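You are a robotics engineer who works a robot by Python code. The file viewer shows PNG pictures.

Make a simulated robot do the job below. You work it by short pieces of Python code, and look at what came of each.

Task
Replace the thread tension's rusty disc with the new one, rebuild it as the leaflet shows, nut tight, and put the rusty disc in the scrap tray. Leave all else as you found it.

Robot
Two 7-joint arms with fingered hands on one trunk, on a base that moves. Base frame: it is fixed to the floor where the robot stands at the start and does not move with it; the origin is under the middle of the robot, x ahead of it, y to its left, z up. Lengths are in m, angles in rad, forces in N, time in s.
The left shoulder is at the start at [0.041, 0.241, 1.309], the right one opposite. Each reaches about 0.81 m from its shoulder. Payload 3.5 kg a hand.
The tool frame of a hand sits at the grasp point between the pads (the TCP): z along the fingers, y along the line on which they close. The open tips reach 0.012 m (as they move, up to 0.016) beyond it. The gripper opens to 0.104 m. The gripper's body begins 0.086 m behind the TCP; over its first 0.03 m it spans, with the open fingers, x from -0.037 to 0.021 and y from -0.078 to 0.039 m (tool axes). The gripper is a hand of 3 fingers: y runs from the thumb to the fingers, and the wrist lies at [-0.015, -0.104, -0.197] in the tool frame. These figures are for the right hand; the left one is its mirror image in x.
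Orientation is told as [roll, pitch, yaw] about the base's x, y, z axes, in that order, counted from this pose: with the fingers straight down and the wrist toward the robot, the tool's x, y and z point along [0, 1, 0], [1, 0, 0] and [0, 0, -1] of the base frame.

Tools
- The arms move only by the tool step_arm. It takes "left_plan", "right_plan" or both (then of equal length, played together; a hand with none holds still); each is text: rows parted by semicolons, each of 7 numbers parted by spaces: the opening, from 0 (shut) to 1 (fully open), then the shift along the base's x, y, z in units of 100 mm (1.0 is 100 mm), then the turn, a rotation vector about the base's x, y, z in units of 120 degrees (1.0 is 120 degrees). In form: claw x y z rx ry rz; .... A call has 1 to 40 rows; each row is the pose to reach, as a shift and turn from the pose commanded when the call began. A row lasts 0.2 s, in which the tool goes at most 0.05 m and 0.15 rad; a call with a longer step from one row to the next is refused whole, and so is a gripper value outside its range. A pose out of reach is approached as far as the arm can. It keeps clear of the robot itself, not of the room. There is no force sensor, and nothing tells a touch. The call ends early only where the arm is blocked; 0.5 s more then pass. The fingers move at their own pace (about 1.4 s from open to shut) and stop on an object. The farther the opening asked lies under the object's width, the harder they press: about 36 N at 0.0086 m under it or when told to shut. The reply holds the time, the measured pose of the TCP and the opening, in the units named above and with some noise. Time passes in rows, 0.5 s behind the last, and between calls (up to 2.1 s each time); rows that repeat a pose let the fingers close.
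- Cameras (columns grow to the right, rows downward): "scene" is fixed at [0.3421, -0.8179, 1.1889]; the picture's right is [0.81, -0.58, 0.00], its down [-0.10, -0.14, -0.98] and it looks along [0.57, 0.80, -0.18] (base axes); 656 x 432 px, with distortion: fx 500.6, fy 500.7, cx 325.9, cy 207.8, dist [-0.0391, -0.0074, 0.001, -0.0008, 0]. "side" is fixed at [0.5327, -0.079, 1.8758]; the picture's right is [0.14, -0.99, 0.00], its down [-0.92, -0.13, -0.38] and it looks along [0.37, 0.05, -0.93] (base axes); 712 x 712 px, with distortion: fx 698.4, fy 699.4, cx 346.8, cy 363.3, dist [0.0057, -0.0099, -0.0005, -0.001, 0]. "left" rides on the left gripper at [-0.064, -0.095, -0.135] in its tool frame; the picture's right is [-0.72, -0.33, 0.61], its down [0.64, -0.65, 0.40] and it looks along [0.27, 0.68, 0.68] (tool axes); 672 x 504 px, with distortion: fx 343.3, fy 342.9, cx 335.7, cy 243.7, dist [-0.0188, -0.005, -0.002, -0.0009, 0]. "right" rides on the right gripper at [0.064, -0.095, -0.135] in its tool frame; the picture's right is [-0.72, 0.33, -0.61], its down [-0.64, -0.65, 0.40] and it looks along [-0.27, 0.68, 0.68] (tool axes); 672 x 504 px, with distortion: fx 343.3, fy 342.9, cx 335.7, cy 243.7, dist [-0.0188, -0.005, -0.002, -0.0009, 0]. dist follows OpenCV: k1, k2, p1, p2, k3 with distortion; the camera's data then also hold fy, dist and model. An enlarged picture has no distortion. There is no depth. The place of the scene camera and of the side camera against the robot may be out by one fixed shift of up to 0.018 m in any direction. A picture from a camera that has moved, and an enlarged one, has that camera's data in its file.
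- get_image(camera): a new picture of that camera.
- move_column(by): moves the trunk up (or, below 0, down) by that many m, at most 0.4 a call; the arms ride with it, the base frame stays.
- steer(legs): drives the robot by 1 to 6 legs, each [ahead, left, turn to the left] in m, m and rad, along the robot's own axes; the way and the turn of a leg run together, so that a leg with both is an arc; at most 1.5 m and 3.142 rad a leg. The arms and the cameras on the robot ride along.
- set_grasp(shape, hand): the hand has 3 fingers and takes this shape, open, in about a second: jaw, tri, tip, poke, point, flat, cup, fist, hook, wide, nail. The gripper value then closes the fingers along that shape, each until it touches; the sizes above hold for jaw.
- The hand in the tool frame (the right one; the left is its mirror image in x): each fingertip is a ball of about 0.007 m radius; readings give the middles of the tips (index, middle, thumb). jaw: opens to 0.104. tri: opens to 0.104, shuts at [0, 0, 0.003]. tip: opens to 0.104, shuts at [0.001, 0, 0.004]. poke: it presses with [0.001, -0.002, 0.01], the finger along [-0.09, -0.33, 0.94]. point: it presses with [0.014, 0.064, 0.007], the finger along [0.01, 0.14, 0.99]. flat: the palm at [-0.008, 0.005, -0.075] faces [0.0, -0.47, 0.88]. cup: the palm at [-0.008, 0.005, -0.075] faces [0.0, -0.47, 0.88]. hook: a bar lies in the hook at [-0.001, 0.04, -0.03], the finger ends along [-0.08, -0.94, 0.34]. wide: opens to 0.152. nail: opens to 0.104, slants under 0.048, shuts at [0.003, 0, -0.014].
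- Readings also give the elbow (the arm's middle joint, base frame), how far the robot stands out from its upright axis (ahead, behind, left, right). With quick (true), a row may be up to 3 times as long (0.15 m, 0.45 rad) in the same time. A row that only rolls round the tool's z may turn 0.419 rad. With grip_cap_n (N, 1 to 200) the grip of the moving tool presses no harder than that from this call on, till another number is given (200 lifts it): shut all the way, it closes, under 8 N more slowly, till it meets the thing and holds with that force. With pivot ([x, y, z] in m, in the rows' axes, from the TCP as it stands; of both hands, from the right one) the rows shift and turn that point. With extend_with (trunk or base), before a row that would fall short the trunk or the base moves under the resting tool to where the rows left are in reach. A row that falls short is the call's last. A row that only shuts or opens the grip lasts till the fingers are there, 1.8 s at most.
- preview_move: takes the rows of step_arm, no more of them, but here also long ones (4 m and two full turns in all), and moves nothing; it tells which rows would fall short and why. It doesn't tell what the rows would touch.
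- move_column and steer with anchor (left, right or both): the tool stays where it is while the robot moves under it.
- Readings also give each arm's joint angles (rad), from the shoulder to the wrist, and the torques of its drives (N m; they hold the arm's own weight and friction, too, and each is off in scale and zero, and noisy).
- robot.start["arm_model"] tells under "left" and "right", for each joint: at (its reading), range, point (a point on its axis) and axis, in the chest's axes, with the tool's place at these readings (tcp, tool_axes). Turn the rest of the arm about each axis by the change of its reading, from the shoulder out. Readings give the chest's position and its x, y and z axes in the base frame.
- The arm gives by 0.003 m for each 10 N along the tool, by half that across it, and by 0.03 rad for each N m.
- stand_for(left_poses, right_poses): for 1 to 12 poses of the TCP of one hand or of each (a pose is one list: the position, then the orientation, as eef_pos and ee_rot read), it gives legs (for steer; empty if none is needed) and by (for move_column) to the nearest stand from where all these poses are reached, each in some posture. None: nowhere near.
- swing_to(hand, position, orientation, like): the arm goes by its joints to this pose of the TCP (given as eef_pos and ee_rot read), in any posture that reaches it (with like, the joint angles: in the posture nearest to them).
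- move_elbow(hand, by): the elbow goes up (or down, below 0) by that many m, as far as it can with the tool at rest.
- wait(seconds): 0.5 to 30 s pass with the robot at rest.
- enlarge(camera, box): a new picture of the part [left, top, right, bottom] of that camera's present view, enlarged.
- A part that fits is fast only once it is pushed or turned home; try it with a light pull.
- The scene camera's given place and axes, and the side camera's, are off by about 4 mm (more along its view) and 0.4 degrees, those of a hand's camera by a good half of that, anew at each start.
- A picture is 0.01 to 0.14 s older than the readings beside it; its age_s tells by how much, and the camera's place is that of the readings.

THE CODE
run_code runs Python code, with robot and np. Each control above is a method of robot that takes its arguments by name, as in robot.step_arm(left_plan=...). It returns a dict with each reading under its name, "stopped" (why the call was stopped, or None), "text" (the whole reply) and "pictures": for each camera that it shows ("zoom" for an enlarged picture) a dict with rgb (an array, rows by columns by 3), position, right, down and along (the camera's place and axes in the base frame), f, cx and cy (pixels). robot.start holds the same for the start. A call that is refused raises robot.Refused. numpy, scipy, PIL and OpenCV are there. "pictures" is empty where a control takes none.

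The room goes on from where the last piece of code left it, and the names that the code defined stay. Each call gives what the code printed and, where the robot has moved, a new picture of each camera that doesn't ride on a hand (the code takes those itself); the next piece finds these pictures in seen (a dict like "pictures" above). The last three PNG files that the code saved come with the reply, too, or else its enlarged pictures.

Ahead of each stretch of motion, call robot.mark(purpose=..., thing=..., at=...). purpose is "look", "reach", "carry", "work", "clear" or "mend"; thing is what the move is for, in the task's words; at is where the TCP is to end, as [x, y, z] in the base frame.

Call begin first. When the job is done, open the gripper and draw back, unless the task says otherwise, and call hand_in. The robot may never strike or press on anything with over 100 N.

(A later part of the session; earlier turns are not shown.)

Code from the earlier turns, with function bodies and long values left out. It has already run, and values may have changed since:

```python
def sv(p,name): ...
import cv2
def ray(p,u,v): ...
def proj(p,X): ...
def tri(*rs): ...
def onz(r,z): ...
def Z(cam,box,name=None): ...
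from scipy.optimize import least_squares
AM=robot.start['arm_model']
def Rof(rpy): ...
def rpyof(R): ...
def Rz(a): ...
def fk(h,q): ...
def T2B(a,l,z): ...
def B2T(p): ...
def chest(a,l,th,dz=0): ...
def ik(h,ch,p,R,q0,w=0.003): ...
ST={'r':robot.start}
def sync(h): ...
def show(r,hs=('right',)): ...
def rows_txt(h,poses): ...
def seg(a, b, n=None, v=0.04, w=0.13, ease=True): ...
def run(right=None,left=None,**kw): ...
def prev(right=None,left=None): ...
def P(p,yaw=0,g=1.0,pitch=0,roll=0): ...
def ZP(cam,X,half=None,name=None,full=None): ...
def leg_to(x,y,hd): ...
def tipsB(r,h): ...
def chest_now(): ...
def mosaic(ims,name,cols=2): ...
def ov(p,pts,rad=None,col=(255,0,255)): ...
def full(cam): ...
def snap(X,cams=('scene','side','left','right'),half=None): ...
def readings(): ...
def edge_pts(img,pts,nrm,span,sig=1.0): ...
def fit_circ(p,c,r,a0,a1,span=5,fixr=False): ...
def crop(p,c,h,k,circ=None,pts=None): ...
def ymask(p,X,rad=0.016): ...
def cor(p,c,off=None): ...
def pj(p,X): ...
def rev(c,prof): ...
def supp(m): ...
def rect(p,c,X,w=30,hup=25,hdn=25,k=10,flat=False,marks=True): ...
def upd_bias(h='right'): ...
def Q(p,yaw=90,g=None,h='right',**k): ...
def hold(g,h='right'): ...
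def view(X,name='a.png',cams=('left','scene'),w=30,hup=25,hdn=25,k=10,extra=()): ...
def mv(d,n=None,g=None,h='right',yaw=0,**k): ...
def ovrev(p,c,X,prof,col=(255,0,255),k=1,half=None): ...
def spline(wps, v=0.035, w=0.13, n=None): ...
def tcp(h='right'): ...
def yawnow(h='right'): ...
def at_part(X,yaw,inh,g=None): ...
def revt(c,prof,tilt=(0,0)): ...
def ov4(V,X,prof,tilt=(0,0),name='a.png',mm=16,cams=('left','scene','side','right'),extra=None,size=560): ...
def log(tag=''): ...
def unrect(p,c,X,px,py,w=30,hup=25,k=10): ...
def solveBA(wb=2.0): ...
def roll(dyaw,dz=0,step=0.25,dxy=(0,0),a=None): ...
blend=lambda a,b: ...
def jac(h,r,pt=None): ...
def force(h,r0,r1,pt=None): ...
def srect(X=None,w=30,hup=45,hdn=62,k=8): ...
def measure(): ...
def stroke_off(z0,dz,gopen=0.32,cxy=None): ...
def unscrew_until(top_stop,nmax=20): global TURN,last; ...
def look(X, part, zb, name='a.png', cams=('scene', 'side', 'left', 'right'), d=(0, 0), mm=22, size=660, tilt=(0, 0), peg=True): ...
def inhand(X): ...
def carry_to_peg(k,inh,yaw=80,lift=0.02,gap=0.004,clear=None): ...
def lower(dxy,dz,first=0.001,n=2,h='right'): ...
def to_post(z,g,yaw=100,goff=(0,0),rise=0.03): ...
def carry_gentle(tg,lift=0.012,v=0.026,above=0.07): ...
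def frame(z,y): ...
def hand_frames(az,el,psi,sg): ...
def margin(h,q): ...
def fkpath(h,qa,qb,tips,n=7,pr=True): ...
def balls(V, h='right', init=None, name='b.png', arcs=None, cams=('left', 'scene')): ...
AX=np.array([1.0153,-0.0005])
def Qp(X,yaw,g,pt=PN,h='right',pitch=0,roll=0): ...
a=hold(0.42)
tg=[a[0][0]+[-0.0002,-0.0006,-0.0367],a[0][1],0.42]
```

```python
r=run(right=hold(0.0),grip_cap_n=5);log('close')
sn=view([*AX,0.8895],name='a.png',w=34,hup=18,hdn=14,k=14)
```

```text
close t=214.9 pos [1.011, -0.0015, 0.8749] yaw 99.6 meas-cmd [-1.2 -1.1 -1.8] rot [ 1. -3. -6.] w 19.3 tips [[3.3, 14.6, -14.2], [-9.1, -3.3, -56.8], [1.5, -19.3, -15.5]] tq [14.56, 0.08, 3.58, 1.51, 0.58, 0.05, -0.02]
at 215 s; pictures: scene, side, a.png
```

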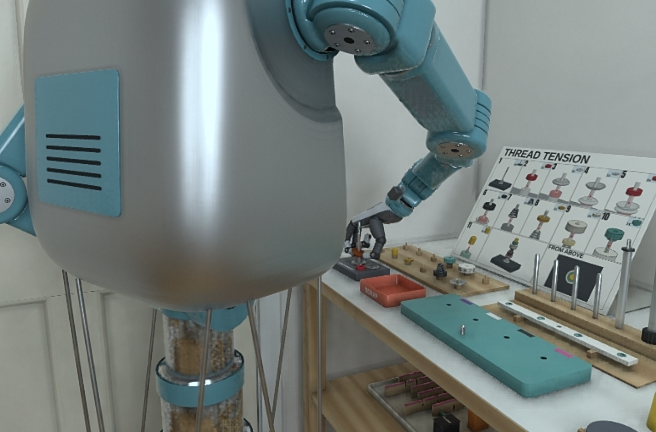

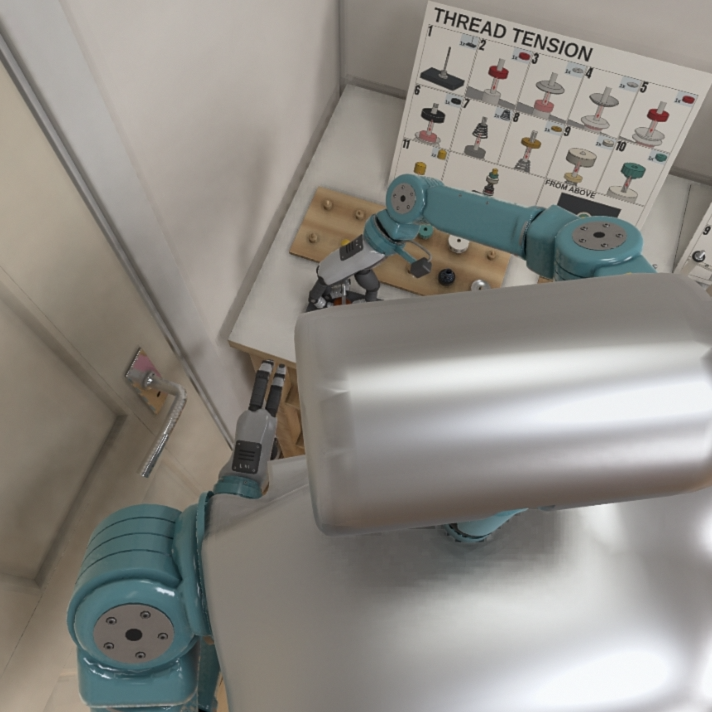

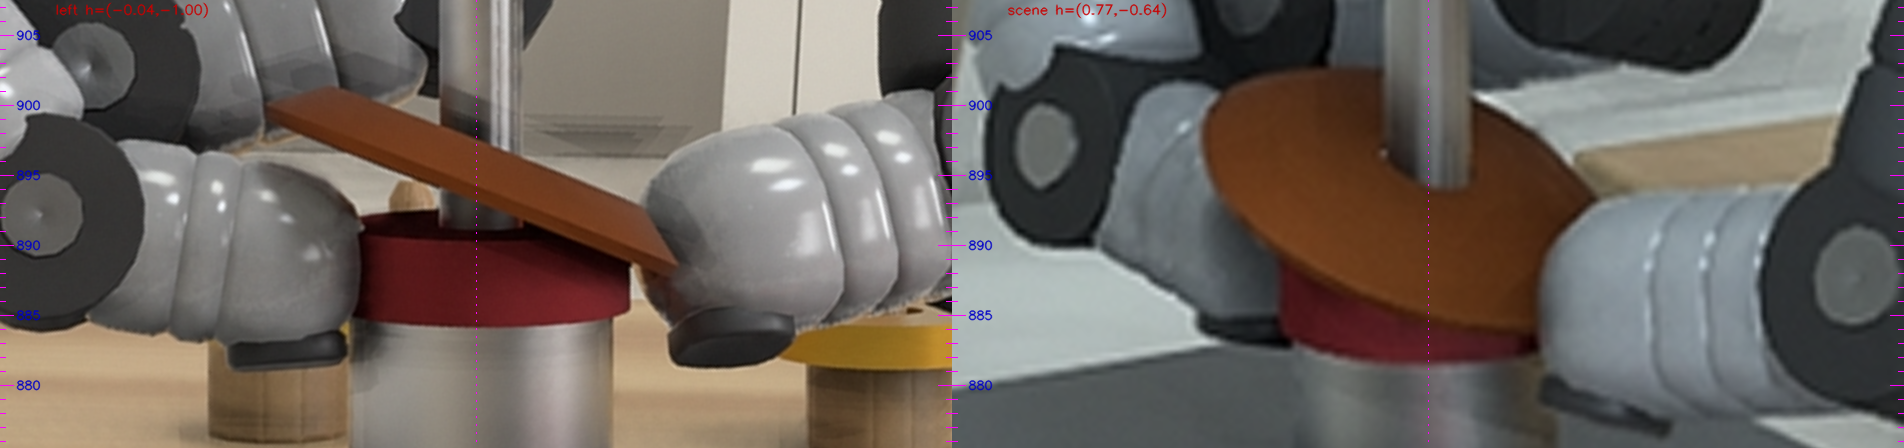

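```python
print('post T',B2T(np.r_[AX,0.95]))
def pinchR(az_r,tilt,head,up=True):
    # az_r: azimuth of the pinched side; tilt: pinch axis leaning outward (deg); head: heading of the fingers
    rh=np.array([np.cos(np.radians(az_r)),np.sin(np.radians(az_r)),0])
    n=np.cos(np.radians(tilt))*np.array([0,0,1.])+np.sin(np.radians(tilt))*rh
    y=-n if up else n
    hd=np.array([np.cos(np.radians(head)),np.sin(np.radians(head)),0]);z=hd-np.array([0,0,1.])*(hd@n)/n[2];z/=np.linalg.norm(z)
    return np.c_[np.cross(y,z),y,z]
qL0=np.array(ST['r']['left_joint angles']);ch=chest_now()
print(AM['left']['range'])
for head in (10,0,-10,-20):
    R=pinchR(190,19,head);X=np.r_[AX,0.953]+0.0135*np.array([np.cos(np.radians(190)),np.sin(np.radians(190)),0])-R@[0,0,0.004]
    for d5,d7 in((-1.5,-1.5),(1.5,1.5),(0,2.9),(0,-2.9),(2.7,0),(-2.7,0)):
        q0=qL0+[0.3,0,-0.2,0,d5,0,d7]
        q,e,pts=ik('left',ch,X,R,q0)
        print(head,(d5,d7),q.round(2),round(e,4),'elb',pts[1].round(3),'wr',pts[2].round(3))
```

```text
post T [0.9954 0.2002 0.95  ]
[[-1.15192, 2.96706], [-0.40143, 2.56563], [-2.56563, 2.56563], [0.03491, 2.51327], [-2.86234, 2.86234], [-2.00713, 2.00713], [-3.00197, 3.00197]]
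10 (-1.5, -1.5) [-0.21 -0.12 -0.59  1.72 -1.15 -0.51 -2.17] 0.0002 elb [0.502 0.117 1.016] wr [0.779 0.099 0.986]
10 (1.5, 1.5) [-0.18 -0.09 -0.63  1.72  1.99  0.55  1.01] 0.0002 elb [0.502 0.129 1.013] wr [0.779 0.099 0.986]
10 (0, 2.9) [-0.36 -0.35 -0.3   1.77 -0.24 -0.18  2.95] 0.02 elb [0.503 0.051 1.041] wr [0.767 0.124 0.982]
10 (0, -2.9) [-0.33 -0.35 -0.38  1.73 -1.04 -0.26 -2.52] 0.0004 elb [0.509 0.052 1.041] wr [0.779 0.1   0.987]
10 (2.7, 0) [-0.33 -0.35 -0.38  1.73  2.1   0.26  0.62] 0.0004 elb [0.509 0.052 1.041] wr [0.779 0.1   0.987]
10 (-2.7, 0) [-0.35 -0.35 -0.27  1.69 -2.81  0.05 -0.75] 0.0273 elb [0.505 0.052 1.04 ] wr [0.764 0.123 0.961]
0 (-1.5, -1.5) [-0.09  0.12 -0.74  1.79 -0.92 -0.57 -2.22] 0.0002 elb [0.496 0.195 1.007] wr [0.768 0.13  0.986]
0 (1.5, 1.5) [-0.07  0.14 -0.77  1.79  2.22  0.6   0.95] 0.0002 elb [0.498 0.202 1.007] wr [0.768 0.13  0.986]
0 (0, 2.9) [-0.33 -0.29 -0.33  1.79 -0.23 -0.24  2.92] 0.0001 elb [0.499 0.066 1.034] wr [0.768 0.131 0.986]
0 (0, -2.9) [-0.29 -0.19 -0.42  1.79 -0.54 -0.29 -2.95] 0.0001 elb [0.493 0.094 1.024] wr [0.768 0.131 0.986]
0 (2.7, 0) [-0.29 -0.2  -0.41  1.79  2.62  0.28  0.16] 0.0 elb [0.493 0.091 1.025] wr [0.768 0.131 0.986]
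0 (-2.7, 0) [-0.35 -0.35 -0.25  1.77 -2.81  0.22 -0.83] 0.0086 elb [0.504 0.053 1.04 ] wr [0.763 0.138 0.978]
-10 (-1.5, -1.5) [-0.34 -0.35 -0.19  1.83 -2.62  0.41 -1.1 ] 0.0003 elb [0.507 0.056 1.038] wr [0.76  0.163 0.988]
-10 (1.5, 1.5) [ 0.07  0.33 -0.9   1.83  2.39  0.59  0.94] 0.0002 elb [0.503 0.269 1.017] wr [0.761 0.163 0.988]
-10 (0, 2.9) [-0.24 -0.06 -0.43  1.83 -0.1  -0.34  2.95] 0.0 elb [0.483 0.135 1.014] wr [0.761 0.163 0.988]
-10 (0, -2.9) [-0.18  0.05 -0.54  1.83 -0.36 -0.37 -2.95] 0.0 elb [0.482 0.169 1.01 ] wr [0.761 0.163 0.988]
-10 (2.7, 0) [-0.19  0.04 -0.52  1.83  2.8   0.36  0.15] 0.0 elb [0.482 0.165 1.01 ] wr [0.761 0.163 0.988]
-10 (-2.7, 0) [-0.31 -0.24 -0.28  1.83 -2.81  0.36 -0.8 ] 0.0002 elb [0.495 0.084 1.027] wr [0.761 0.163 0.988]
-20 (-1.5, -1.5) [-0.28 -0.26 -0.16  1.85 -2.5   0.57 -1.2 ] 0.0002 elb [0.504 0.086 1.026] wr [0.759 0.197 0.992]
-20 (1.5, 1.5) [ 0.23  0.5  -1.06  1.85  2.52  0.55  0.95] 0.0002 elb [0.516 0.328 1.039] wr [0.759 0.197 0.992]
-20 (0, 2.9) [-0.13  0.16 -0.53  1.85  0.06 -0.39  2.95] 0.0 elb [0.48  0.206 1.01 ] wr [0.759 0.197 0.992]
-20 (0, -2.9) [-0.05  0.27 -0.66  1.85 -0.19 -0.4  -2.95] 0.0001 elb [0.484 0.243 1.013] wr [0.759 0.197 0.992]
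-20 (2.7, 0) [ 0.01  0.34 -0.75  1.85  2.81  0.42  0.41] 0.0001 elb [0.489 0.265 1.017] wr [0.759 0.197 0.992]
-20 (-2.7, 0) [-0.2   0.03 -0.4   1.85 -2.81  0.42 -0.59] 0.0001 elb [0.481 0.164 1.01 ] wr [0.759 0.197 0.992]
at 215 s; pictures: none, as the robot has not moved
```

```python
robot.mark(purpose="mend",thing="rusty disc",at=[1.011,-0.0015,0.871])
a=hold(0.38)
b=seg(a[0],[a[0][0]+[0,0,-0.004],a[0][1],0.38],n=2)
c=[[b[-1][0].copy(),b[-1][1],0.235]]
r=run(right=a+b+c);log('scoop')
sn=view([*AX,0.8895],name='a.png',w=34,hup=22,hdn=22,k=14)
```

```text
scoop t=218.2 pos [1.0118, -0.0023, 0.8712] yaw 99.6 meas-cmd [-0.4 -1.9 -1.5] rot [ 1. -3. -6.] w 22.3 tips [[2.9, 15.8, -14.9], [-8.0, -4.5, -52.5], [2.2, -19.9, -15.9]] tq [14.44, -0.25, 3.79, 1.67, 0.69, 0.18, -0.01]
at 218 s; pictures: scene, side, a.png
```

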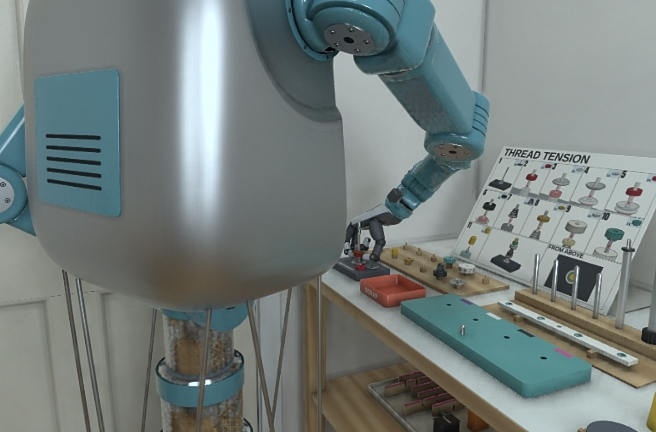

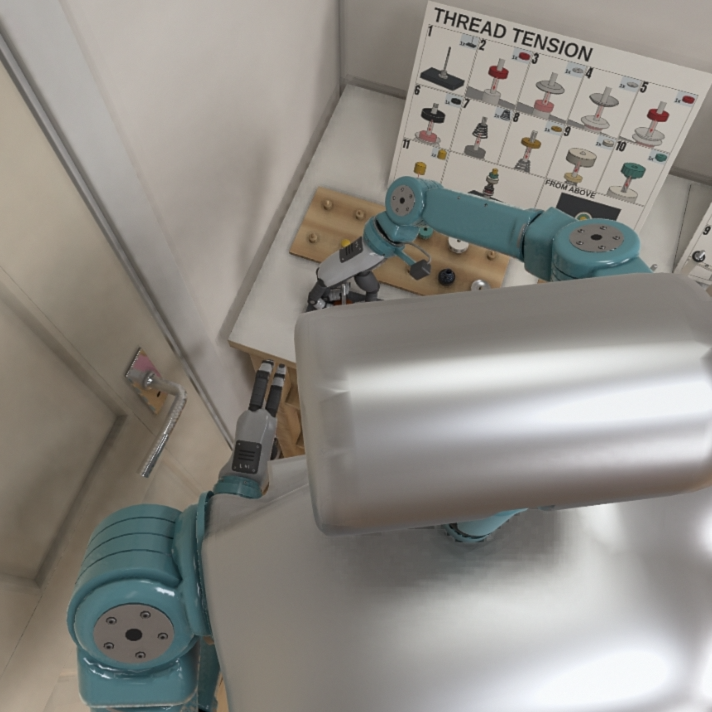

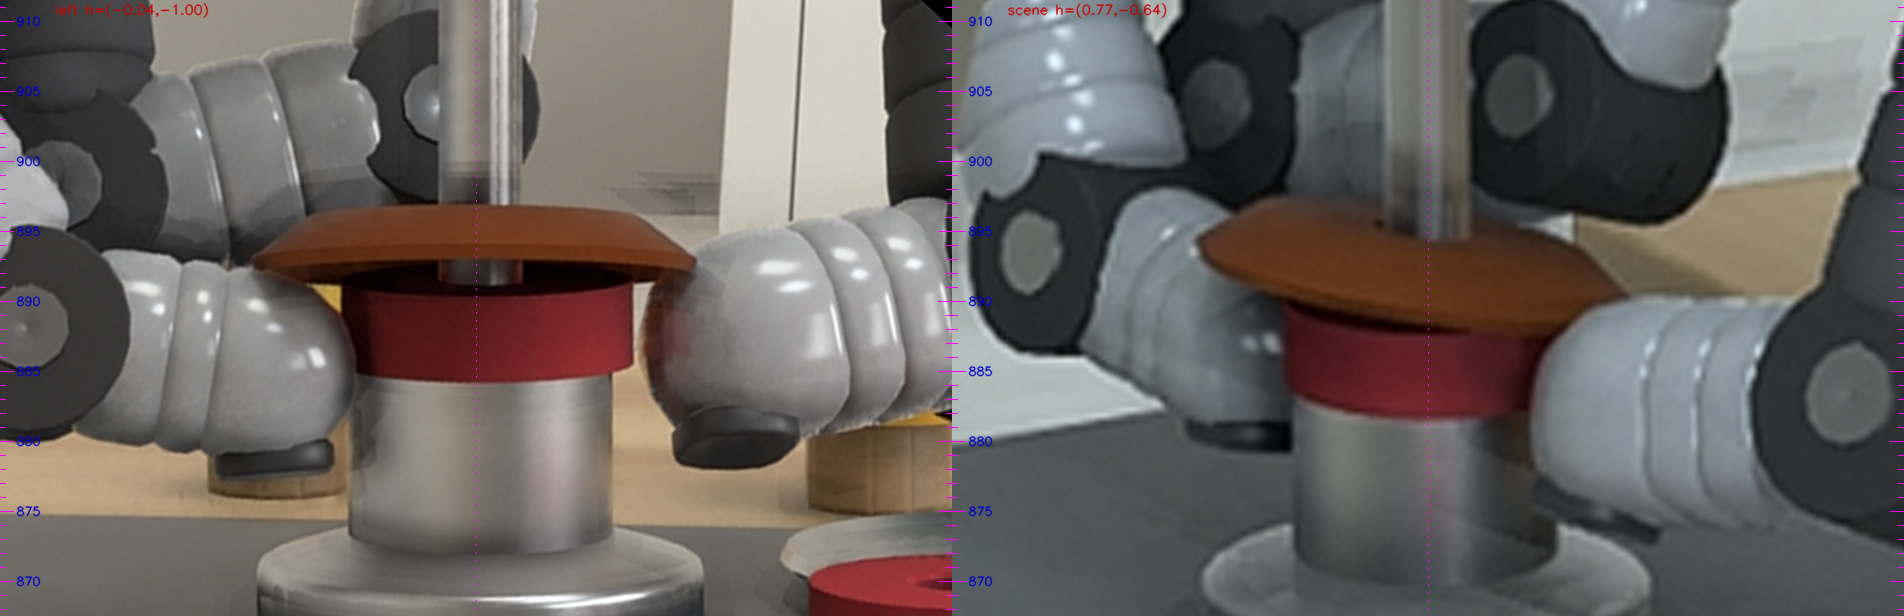

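```python
robot.mark(purpose="carry",thing="rusty disc",at=[1.011,-0.0015,0.93])
a=mv([0,0.0008,0],n=1,g=0.268)
a+=[a[0]]
b=seg(a[-1],[a[-1][0]+[0,0,0.02],a[-1][1],0.268],n=4)
r=run(right=a+b);log('up')
sn=view([*AX,0.90],name='a.png',w=34,hup=25,hdn=38,k=12)
```

```text
up t=220.4 pos [1.0127, 0.0002, 0.8921] yaw 99.6 meas-cmd [ 0.5 -0.2 -0.6] rot [ 1. -3. -6.] w 28.2 tips [[2.3, 21.1, -14.2], [-8.9, -4.3, -48.2], [2.2, -22.0, -14.6]] tq [14.76, -0.06, 3.92, 1.46, 0.63, 0.19, -0.03]
at 220 s; pictures: scene, side, a.png
```

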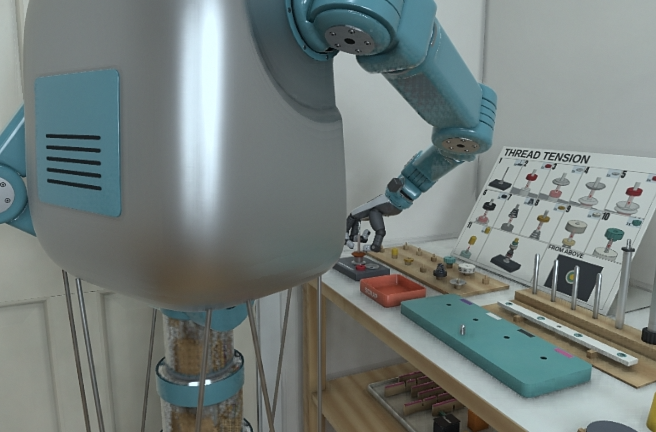

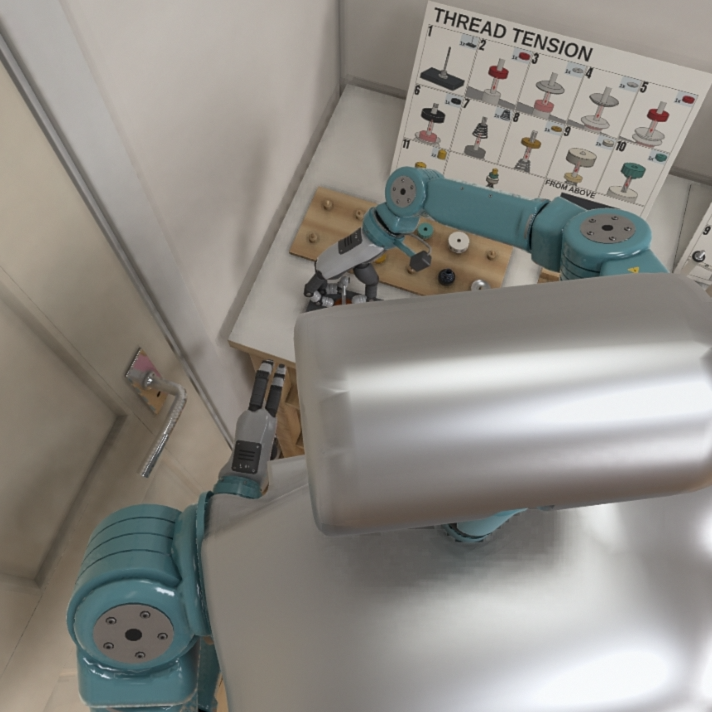

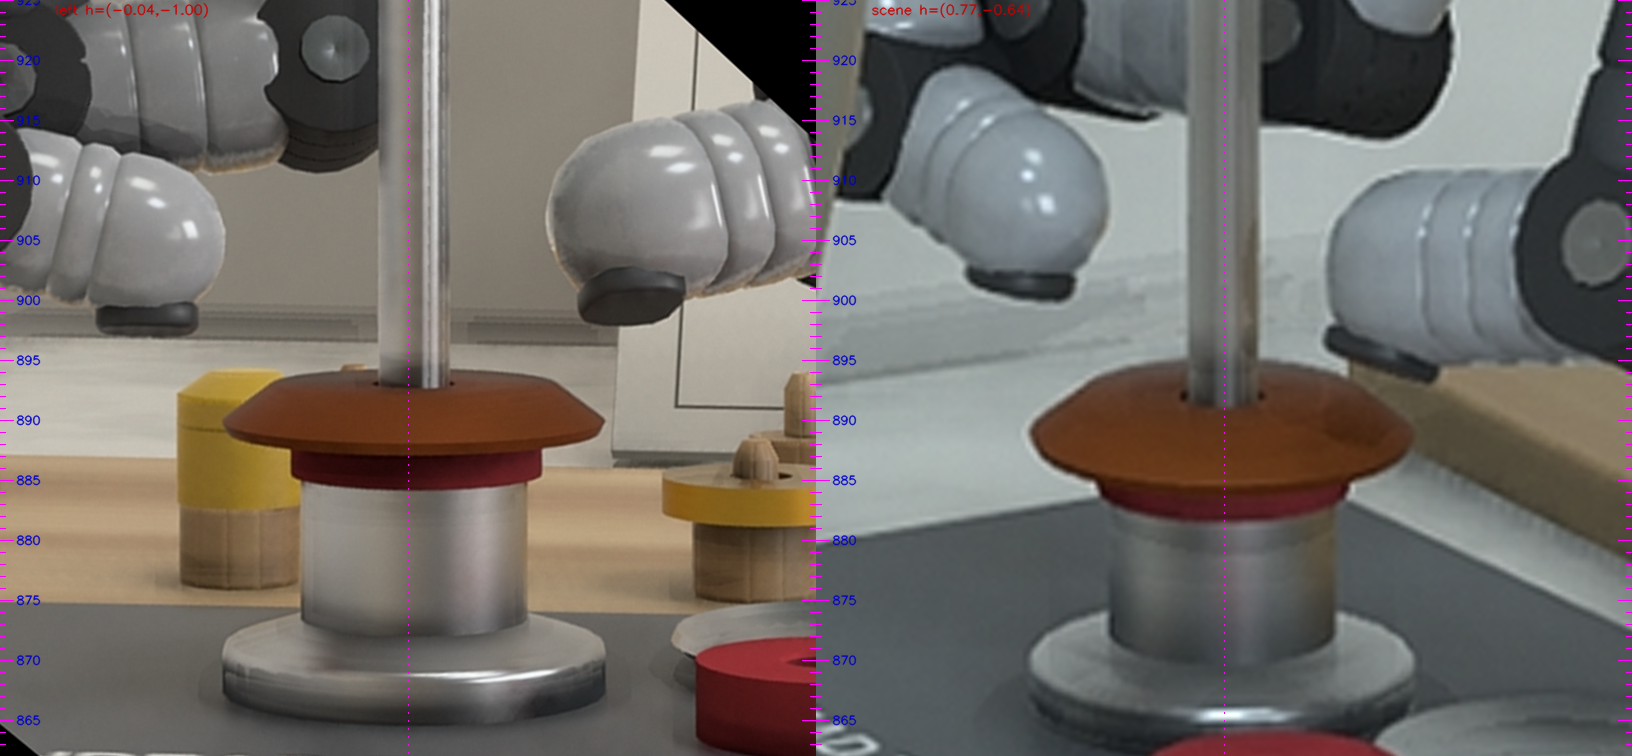

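```python
robot.mark(purpose="mend",thing="rusty disc",at=[1.0115,-0.0015,0.8705])
a=hold(0.37)
b=seg(a[0],[a[0][0]+[0,-0.0008,-0.0208],a[0][1],0.37],n=3)
c=[[b[-1][0].copy(),b[-1][1],0.23]]
r=run(right=a+b+c,grip_cap_n=2);log('scoop')
sn=view([*AX,0.8895],name='a.png',w=34,hup=22,hdn=22,k=14)
```

```text
scoop t=223.6 pos [1.0113, -0.0007, 0.871] yaw 99.6 meas-cmd [-0.9 -0.3 -0.9] rot [ 1. -3. -6.] w 24.8 tips [[1.5, 17.5, -14.1], [-9.1, -4.0, -50.4], [2.2, -22.0, -14.6]] tq [14.44, -0.59, 3.77, 1.48, 0.67, 0.16, 0.01]
at 224 s; pictures: scene, side, a.png
```

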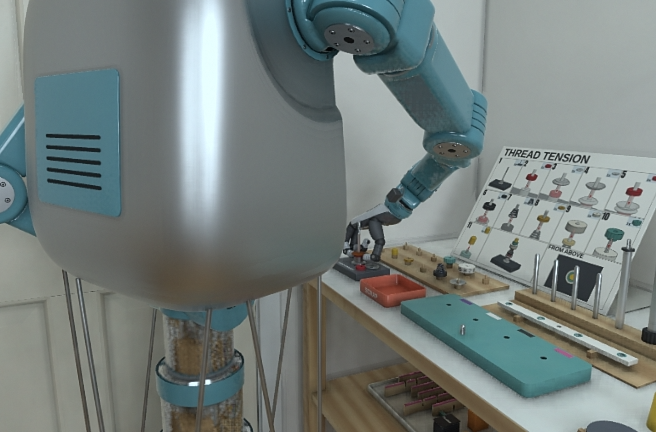

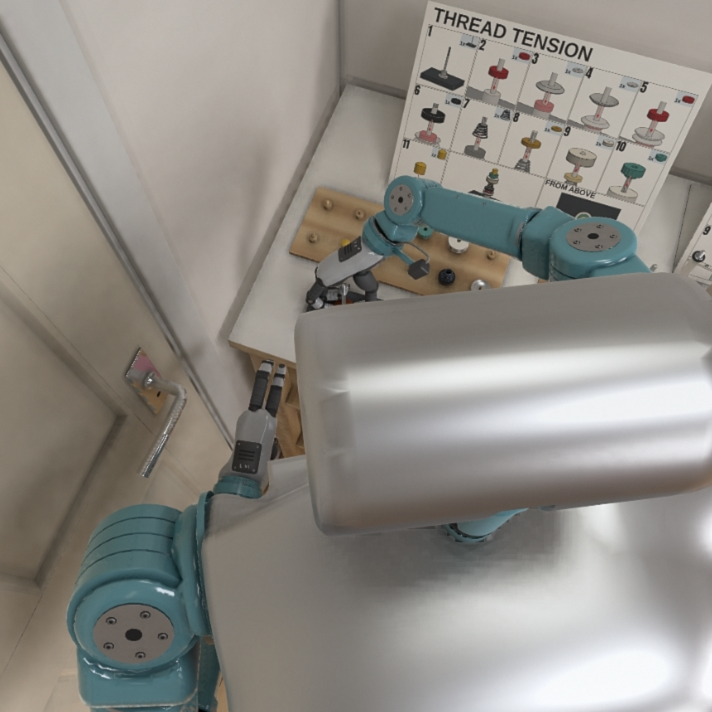

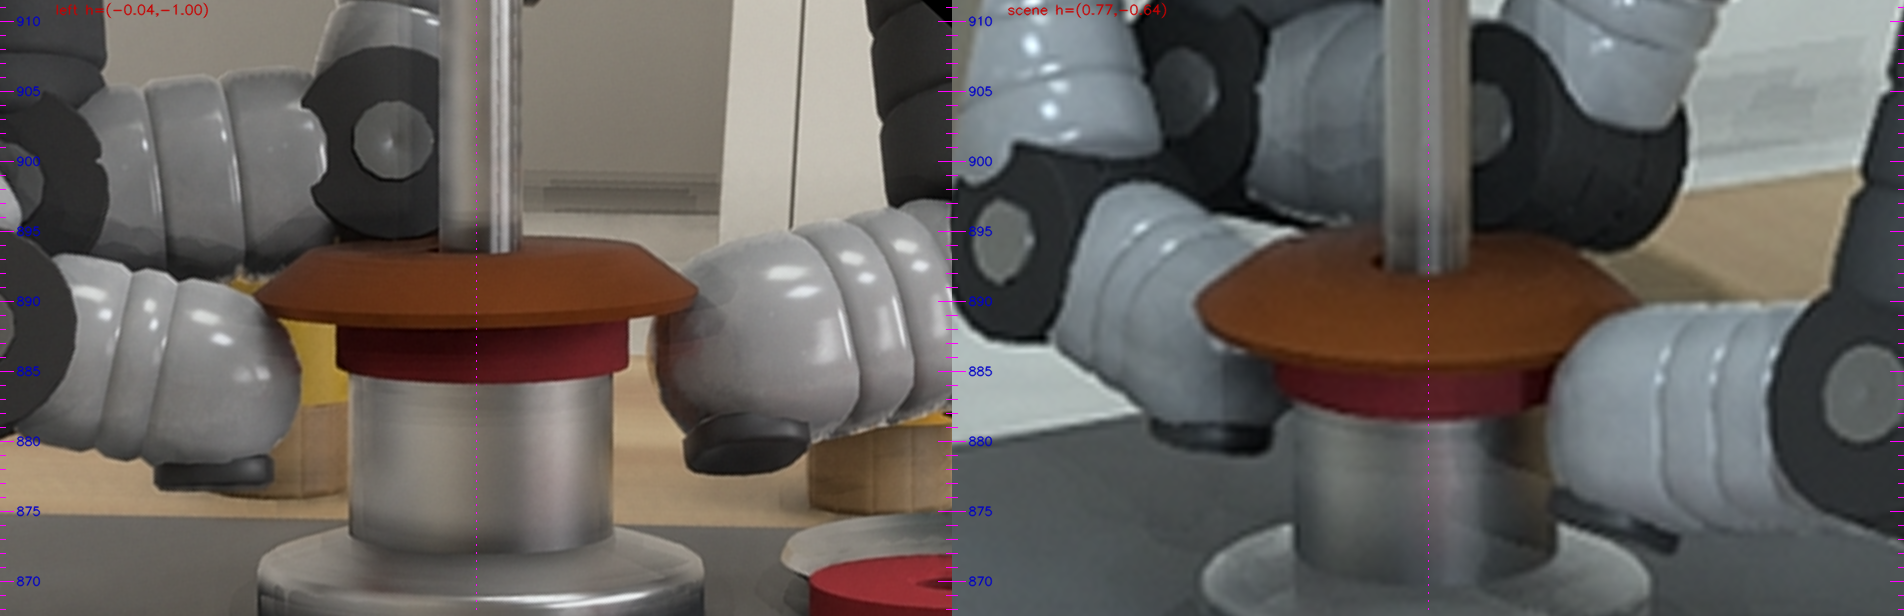

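```python
robot.mark(purpose="carry",thing="rusty disc",at=[1.0115,-0.0015,0.93])
r=run(right=mv([0,-0.0007,0.014],n=4));log('up')
sn=view([*AX,0.90],name='a.png',w=34,hup=22,hdn=36,k=12)
```

```text
up t=224.9 pos [1.0118, -0.0023, 0.8849] yaw 99.8 meas-cmd [-0.4 -1.2 -1. ] rot [ 2. -7. -4.] w 21.5 tips [[1.6, 17.2, -13.1], [-9.4, -4.8, -48.8], [2.3, -19.5, -15.3]] tq [14.32, -0.64, 4.12, 1.27, 0.72, 0.17, -0.04]
at 225 s; pictures: scene, side, a.png
```

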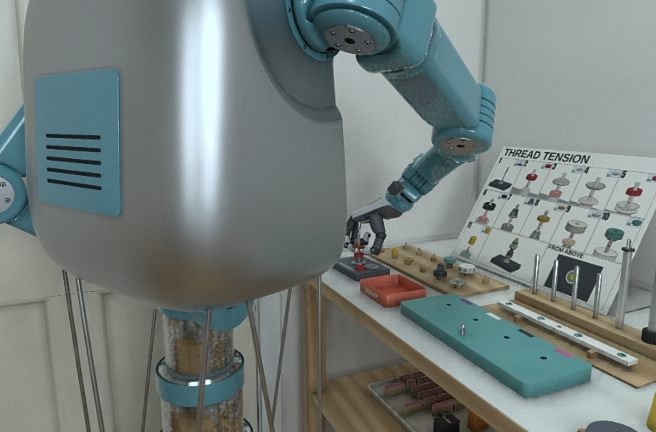

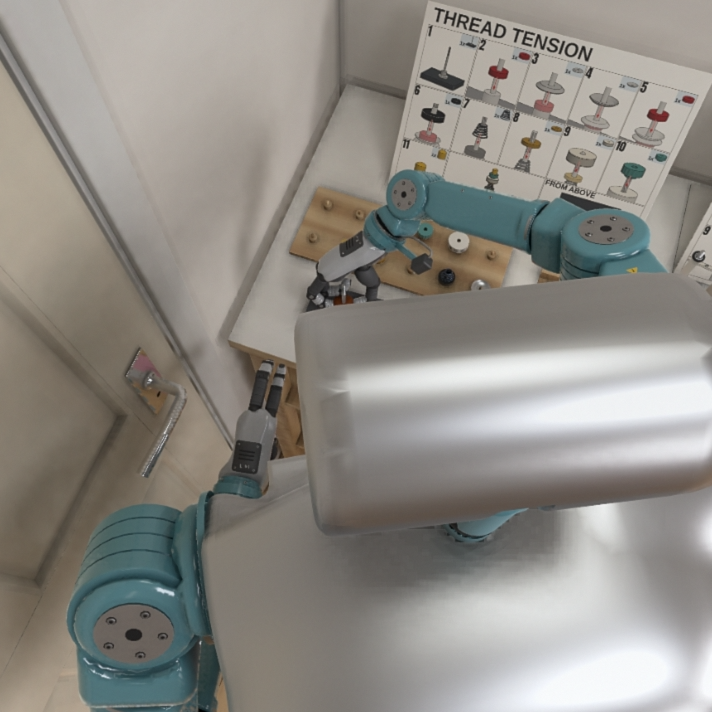

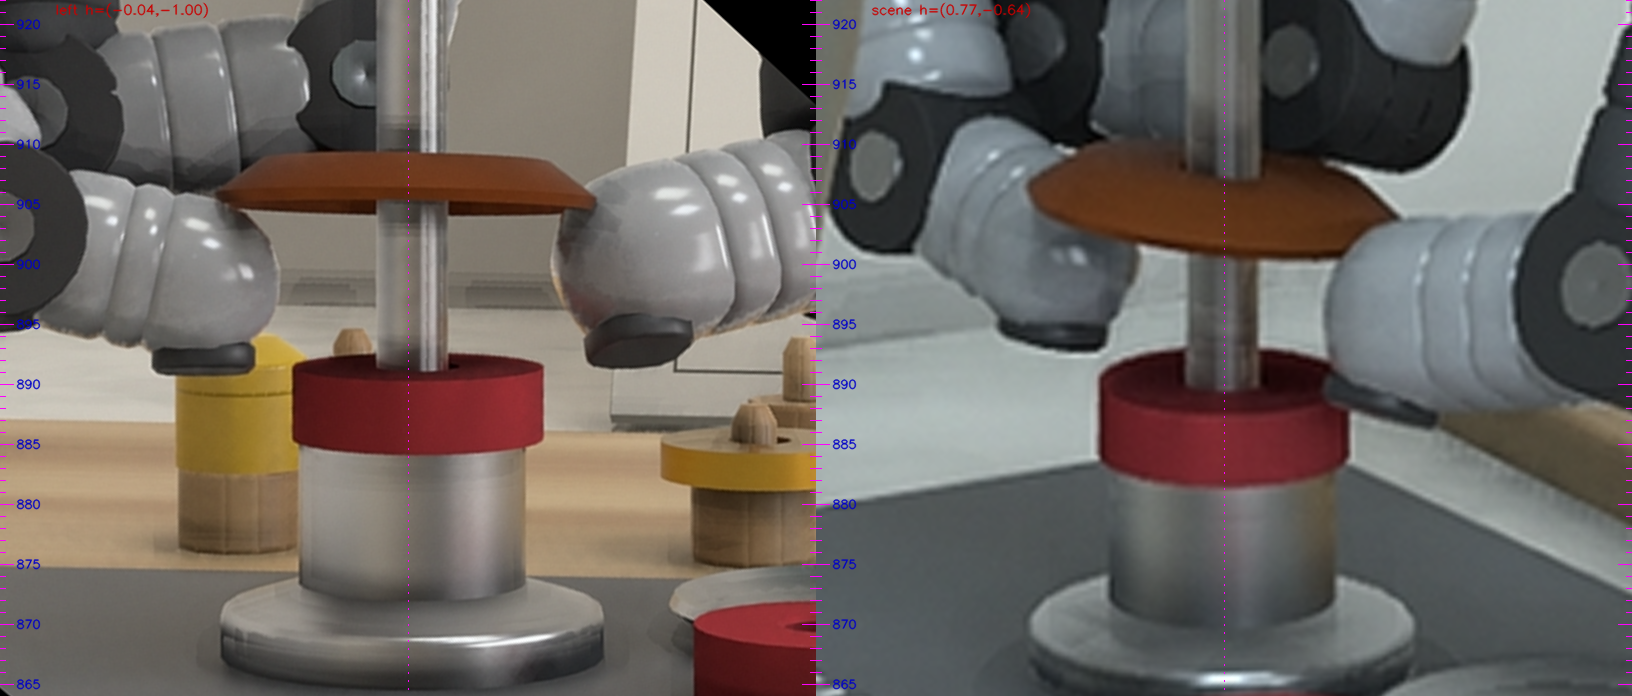

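```python
a=mv([0,0.0002,0.042],n=7)
for i,x in enumerate(a): x[2]=0.23 if i<1 else 0.19
r=run(right=a);log('up')
sn=view([*AX,0.945],name='a.png',w=34,hup=25,hdn=25,k=12)
sn2=look(AX,'dome',0.947,name='b.png',mm=40,cams=('side','right'))
```

```text
up t=226.6 pos [1.0116, -0.0013, 0.9255] yaw 99.6 meas-cmd [-0.6 -0.4 -2.4] rot [ 1. -3. -6.] w 20.0 tips [[2.8, 17.5, -12.4], [-8.6, -4.0, -46.6], [2.5, -17.8, -15.1]] tq [14.87, 0.34, 4.45, 1.39, 0.59, 0.27, 0.03]
at 227 s; pictures: scene, side, a.png, b.png
```

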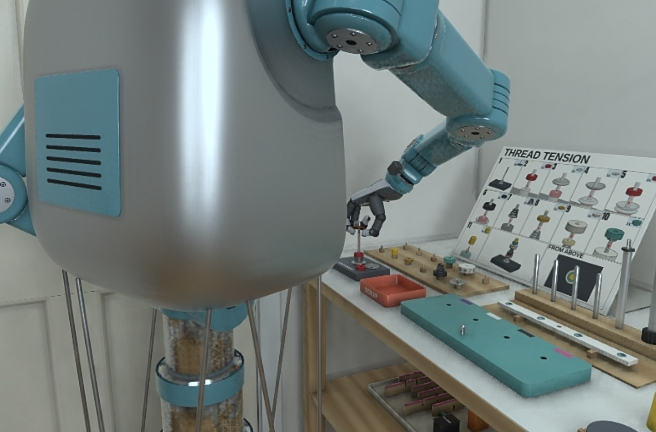

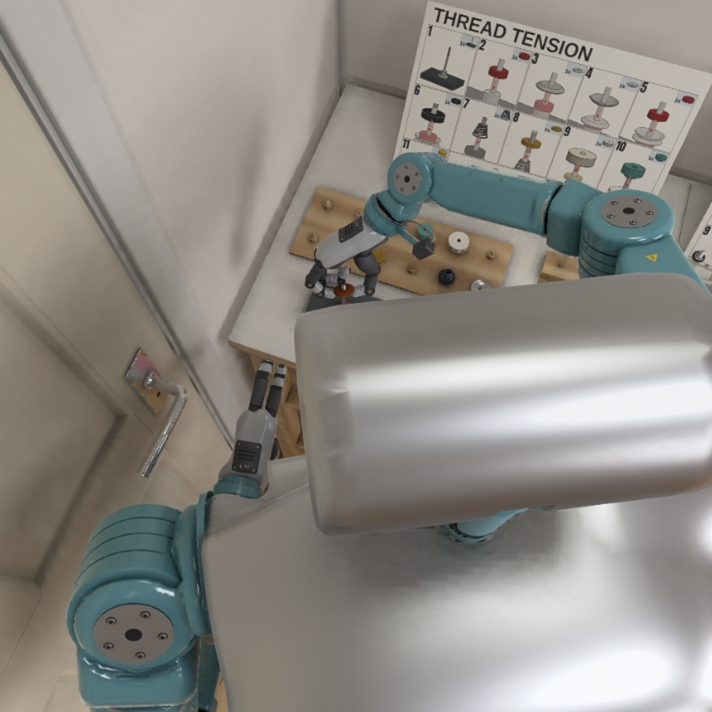

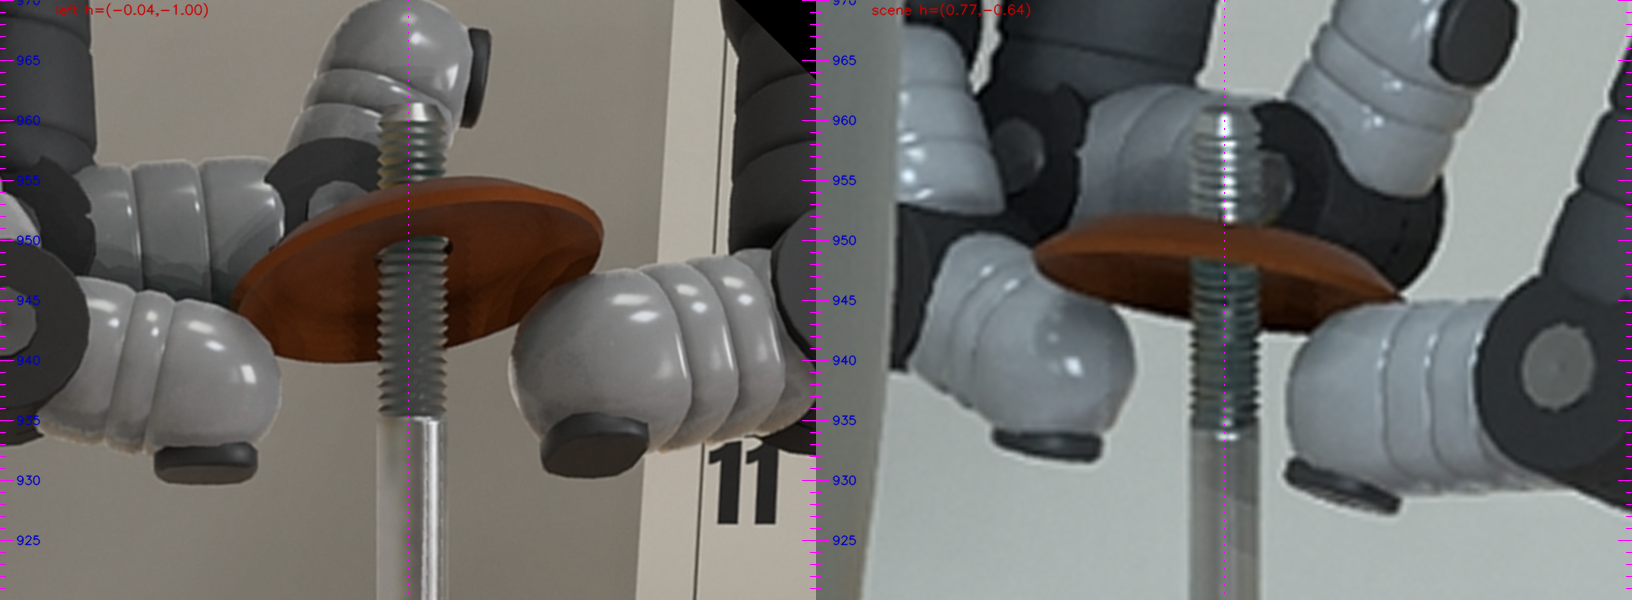

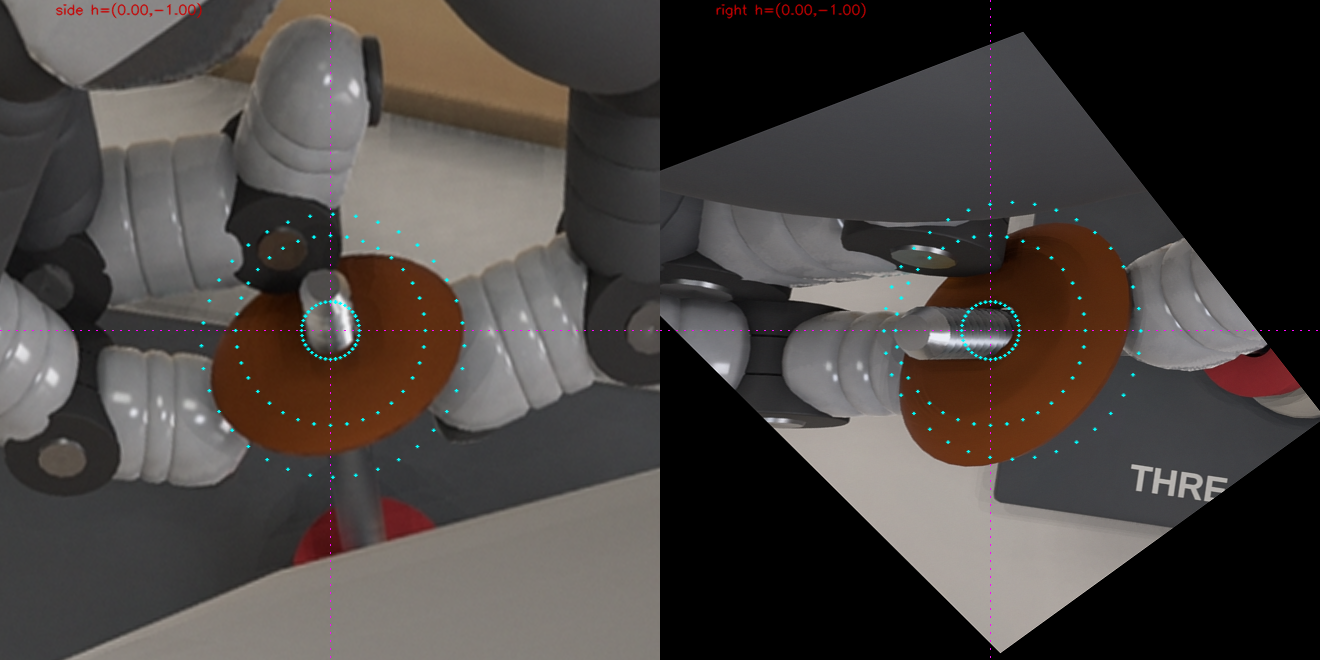

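```python
# disc profile about the hole's middle, w along the dome side
DP=np.array([(3.4,0.75),(11.0,0.75),(15.9,-2.55),(15.3,-3.65),(10.8,-0.75),(3.4,-0.75)])/1000
def dframe(n):
    n=np.array(n,float);n/=np.linalg.norm(n);a=np.cross(n,[0.3,0.9,0.1]);a/=np.linalg.norm(a);return np.c_[a,np.cross(n,a),n]
def dpts(C,n,idx=(1,2,3),m=72):
    t=np.linspace(0,2*np.pi,m,endpoint=False);F=dframe(n)
    return np.vstack([C+np.c_[DP[i,0]*np.cos(t),DP[i,0]*np.sin(t),np.full(m,DP[i,1])]@F.T for i in idx])
def hullpts(mask):
    n,lab,st,_=cv2.connectedComponentsWithStats(mask.astype(np.uint8));keep=[i for i in range(1,n) if st[i,4]>0.08*st[1:,4].max()]
    ys,xs=np.nonzero(np.isin(lab,keep));return cv2.convexHull(np.c_[xs,ys].astype(np.float32))[:,0]
def fitdisc(obs,C0,n0):
    F=dframe(n0)
    def un(x): return C0+x[:3]/1000,F@[x[3],x[4],1]
    def res(x):
        C,n=un(x);out=[]
        for q,pts in obs:
            uv=pj(q,dpts(C,n)).astype(np.float32);h=cv2.convexHull(uv);s=np.linalg.norm(C-q['position'])/q['f']*1000
            out+=[cv2.pointPolygonTest(h,(float(a),float(b)),True)*s for a,b in pts]
        return np.array(out)
    s=least_squares(res,np.zeros(5),loss='cauchy',f_scale=0.25,diff_step=None,x_scale=[1,1,1,.05,.05],jac=lambda x:np.stack([(res(x+d)-res(x-d))/(2*d.sum()) for d in np.diag([.05,.05,.05,.004,.004])],1))
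    C,n=un(s.x);return C,n/np.linalg.norm(n),np.median(abs(s.fun))
def rust(rgb):
    h=cv2.cvtColor(rgb,cv2.COLOR_RGB2HSV);return cv2.morphologyEx(((h[...,0]>=4)&(h[...,0]<=18)&(h[...,1]>150)&(h[...,2]>25)).astype(np.uint8),cv2.MORPH_OPEN,np.ones((3,3)))>0
def over(p,c,C,n,extra=(),half=30,size=600):
    q=cor(p,c);im=p['rgb'].copy();u,v=pj(q,C[None])[0];s=half/1000*q['f']/np.linalg.norm(C-q['position']);k=size/2/s
    M=np.array([[k,0,size/2-k*u],[0,k,size/2-k*v]]);im=cv2.warpAffine(im,M,(size,size),flags=cv2.INTER_CUBIC)
    if n is not None:
        for a,b in pj(q,np.vstack([dpts(C,n,(2,),40),dpts(C,n,(0,),14)])): cv2.circle(im,(int((k*a+M[0,2])*16),int((k*b+M[1,2])*16)),18,(0,255,255),-1,cv2.LINE_AA,4)
    for X,rad in extra:
        a,b=pj(q,np.array(X)[None])[0];cv2.circle(im,(int((k*a+M[0,2])*16),int((k*b+M[1,2])*16)),int(rad*q['f']/np.linalg.norm(X-q['position'])*k*16),(255,0,255),1,cv2.LINE_AA,4)
    cv2.putText(im,c,(5,16),cv2.FONT_HERSHEY_SIMPLEX,0.5,(200,0,0),1,cv2.LINE_AA);return im
pics={'left':sn['left'],'scene':sn['scene'],'side':sn2['side'],'right':sn2['right']}
obs=[(cor(pics[c],c),hullpts(rust(pics[c]['rgb']))) for c in('left','scene','side')]
CD,nD,e=fitdisc(obs,np.r_[AX,0.9503],[0.33,0.18,0.93])
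print(CD,nD,e,'tilt',np.degrees(np.arccos(nD[2])),'high az',np.degrees(np.arctan2(-nD[1],-nD[0]))%360)
ims=[over(pics[c],c,CD,nD) for c in pics]
b=view([*AX,0.875],name='b.png',w=45,hup=20,hdn=30,k=7)
mosaic(ims,'a.png',2)
```

```text
[ 1.0155 -0.0006  0.9494] [0.3408 0.2048 0.9176] 0.1556755928190871 tilt 23.4277730110142 high az 210.99658782207575
at 227 s; pictures: b.png, a.png
```

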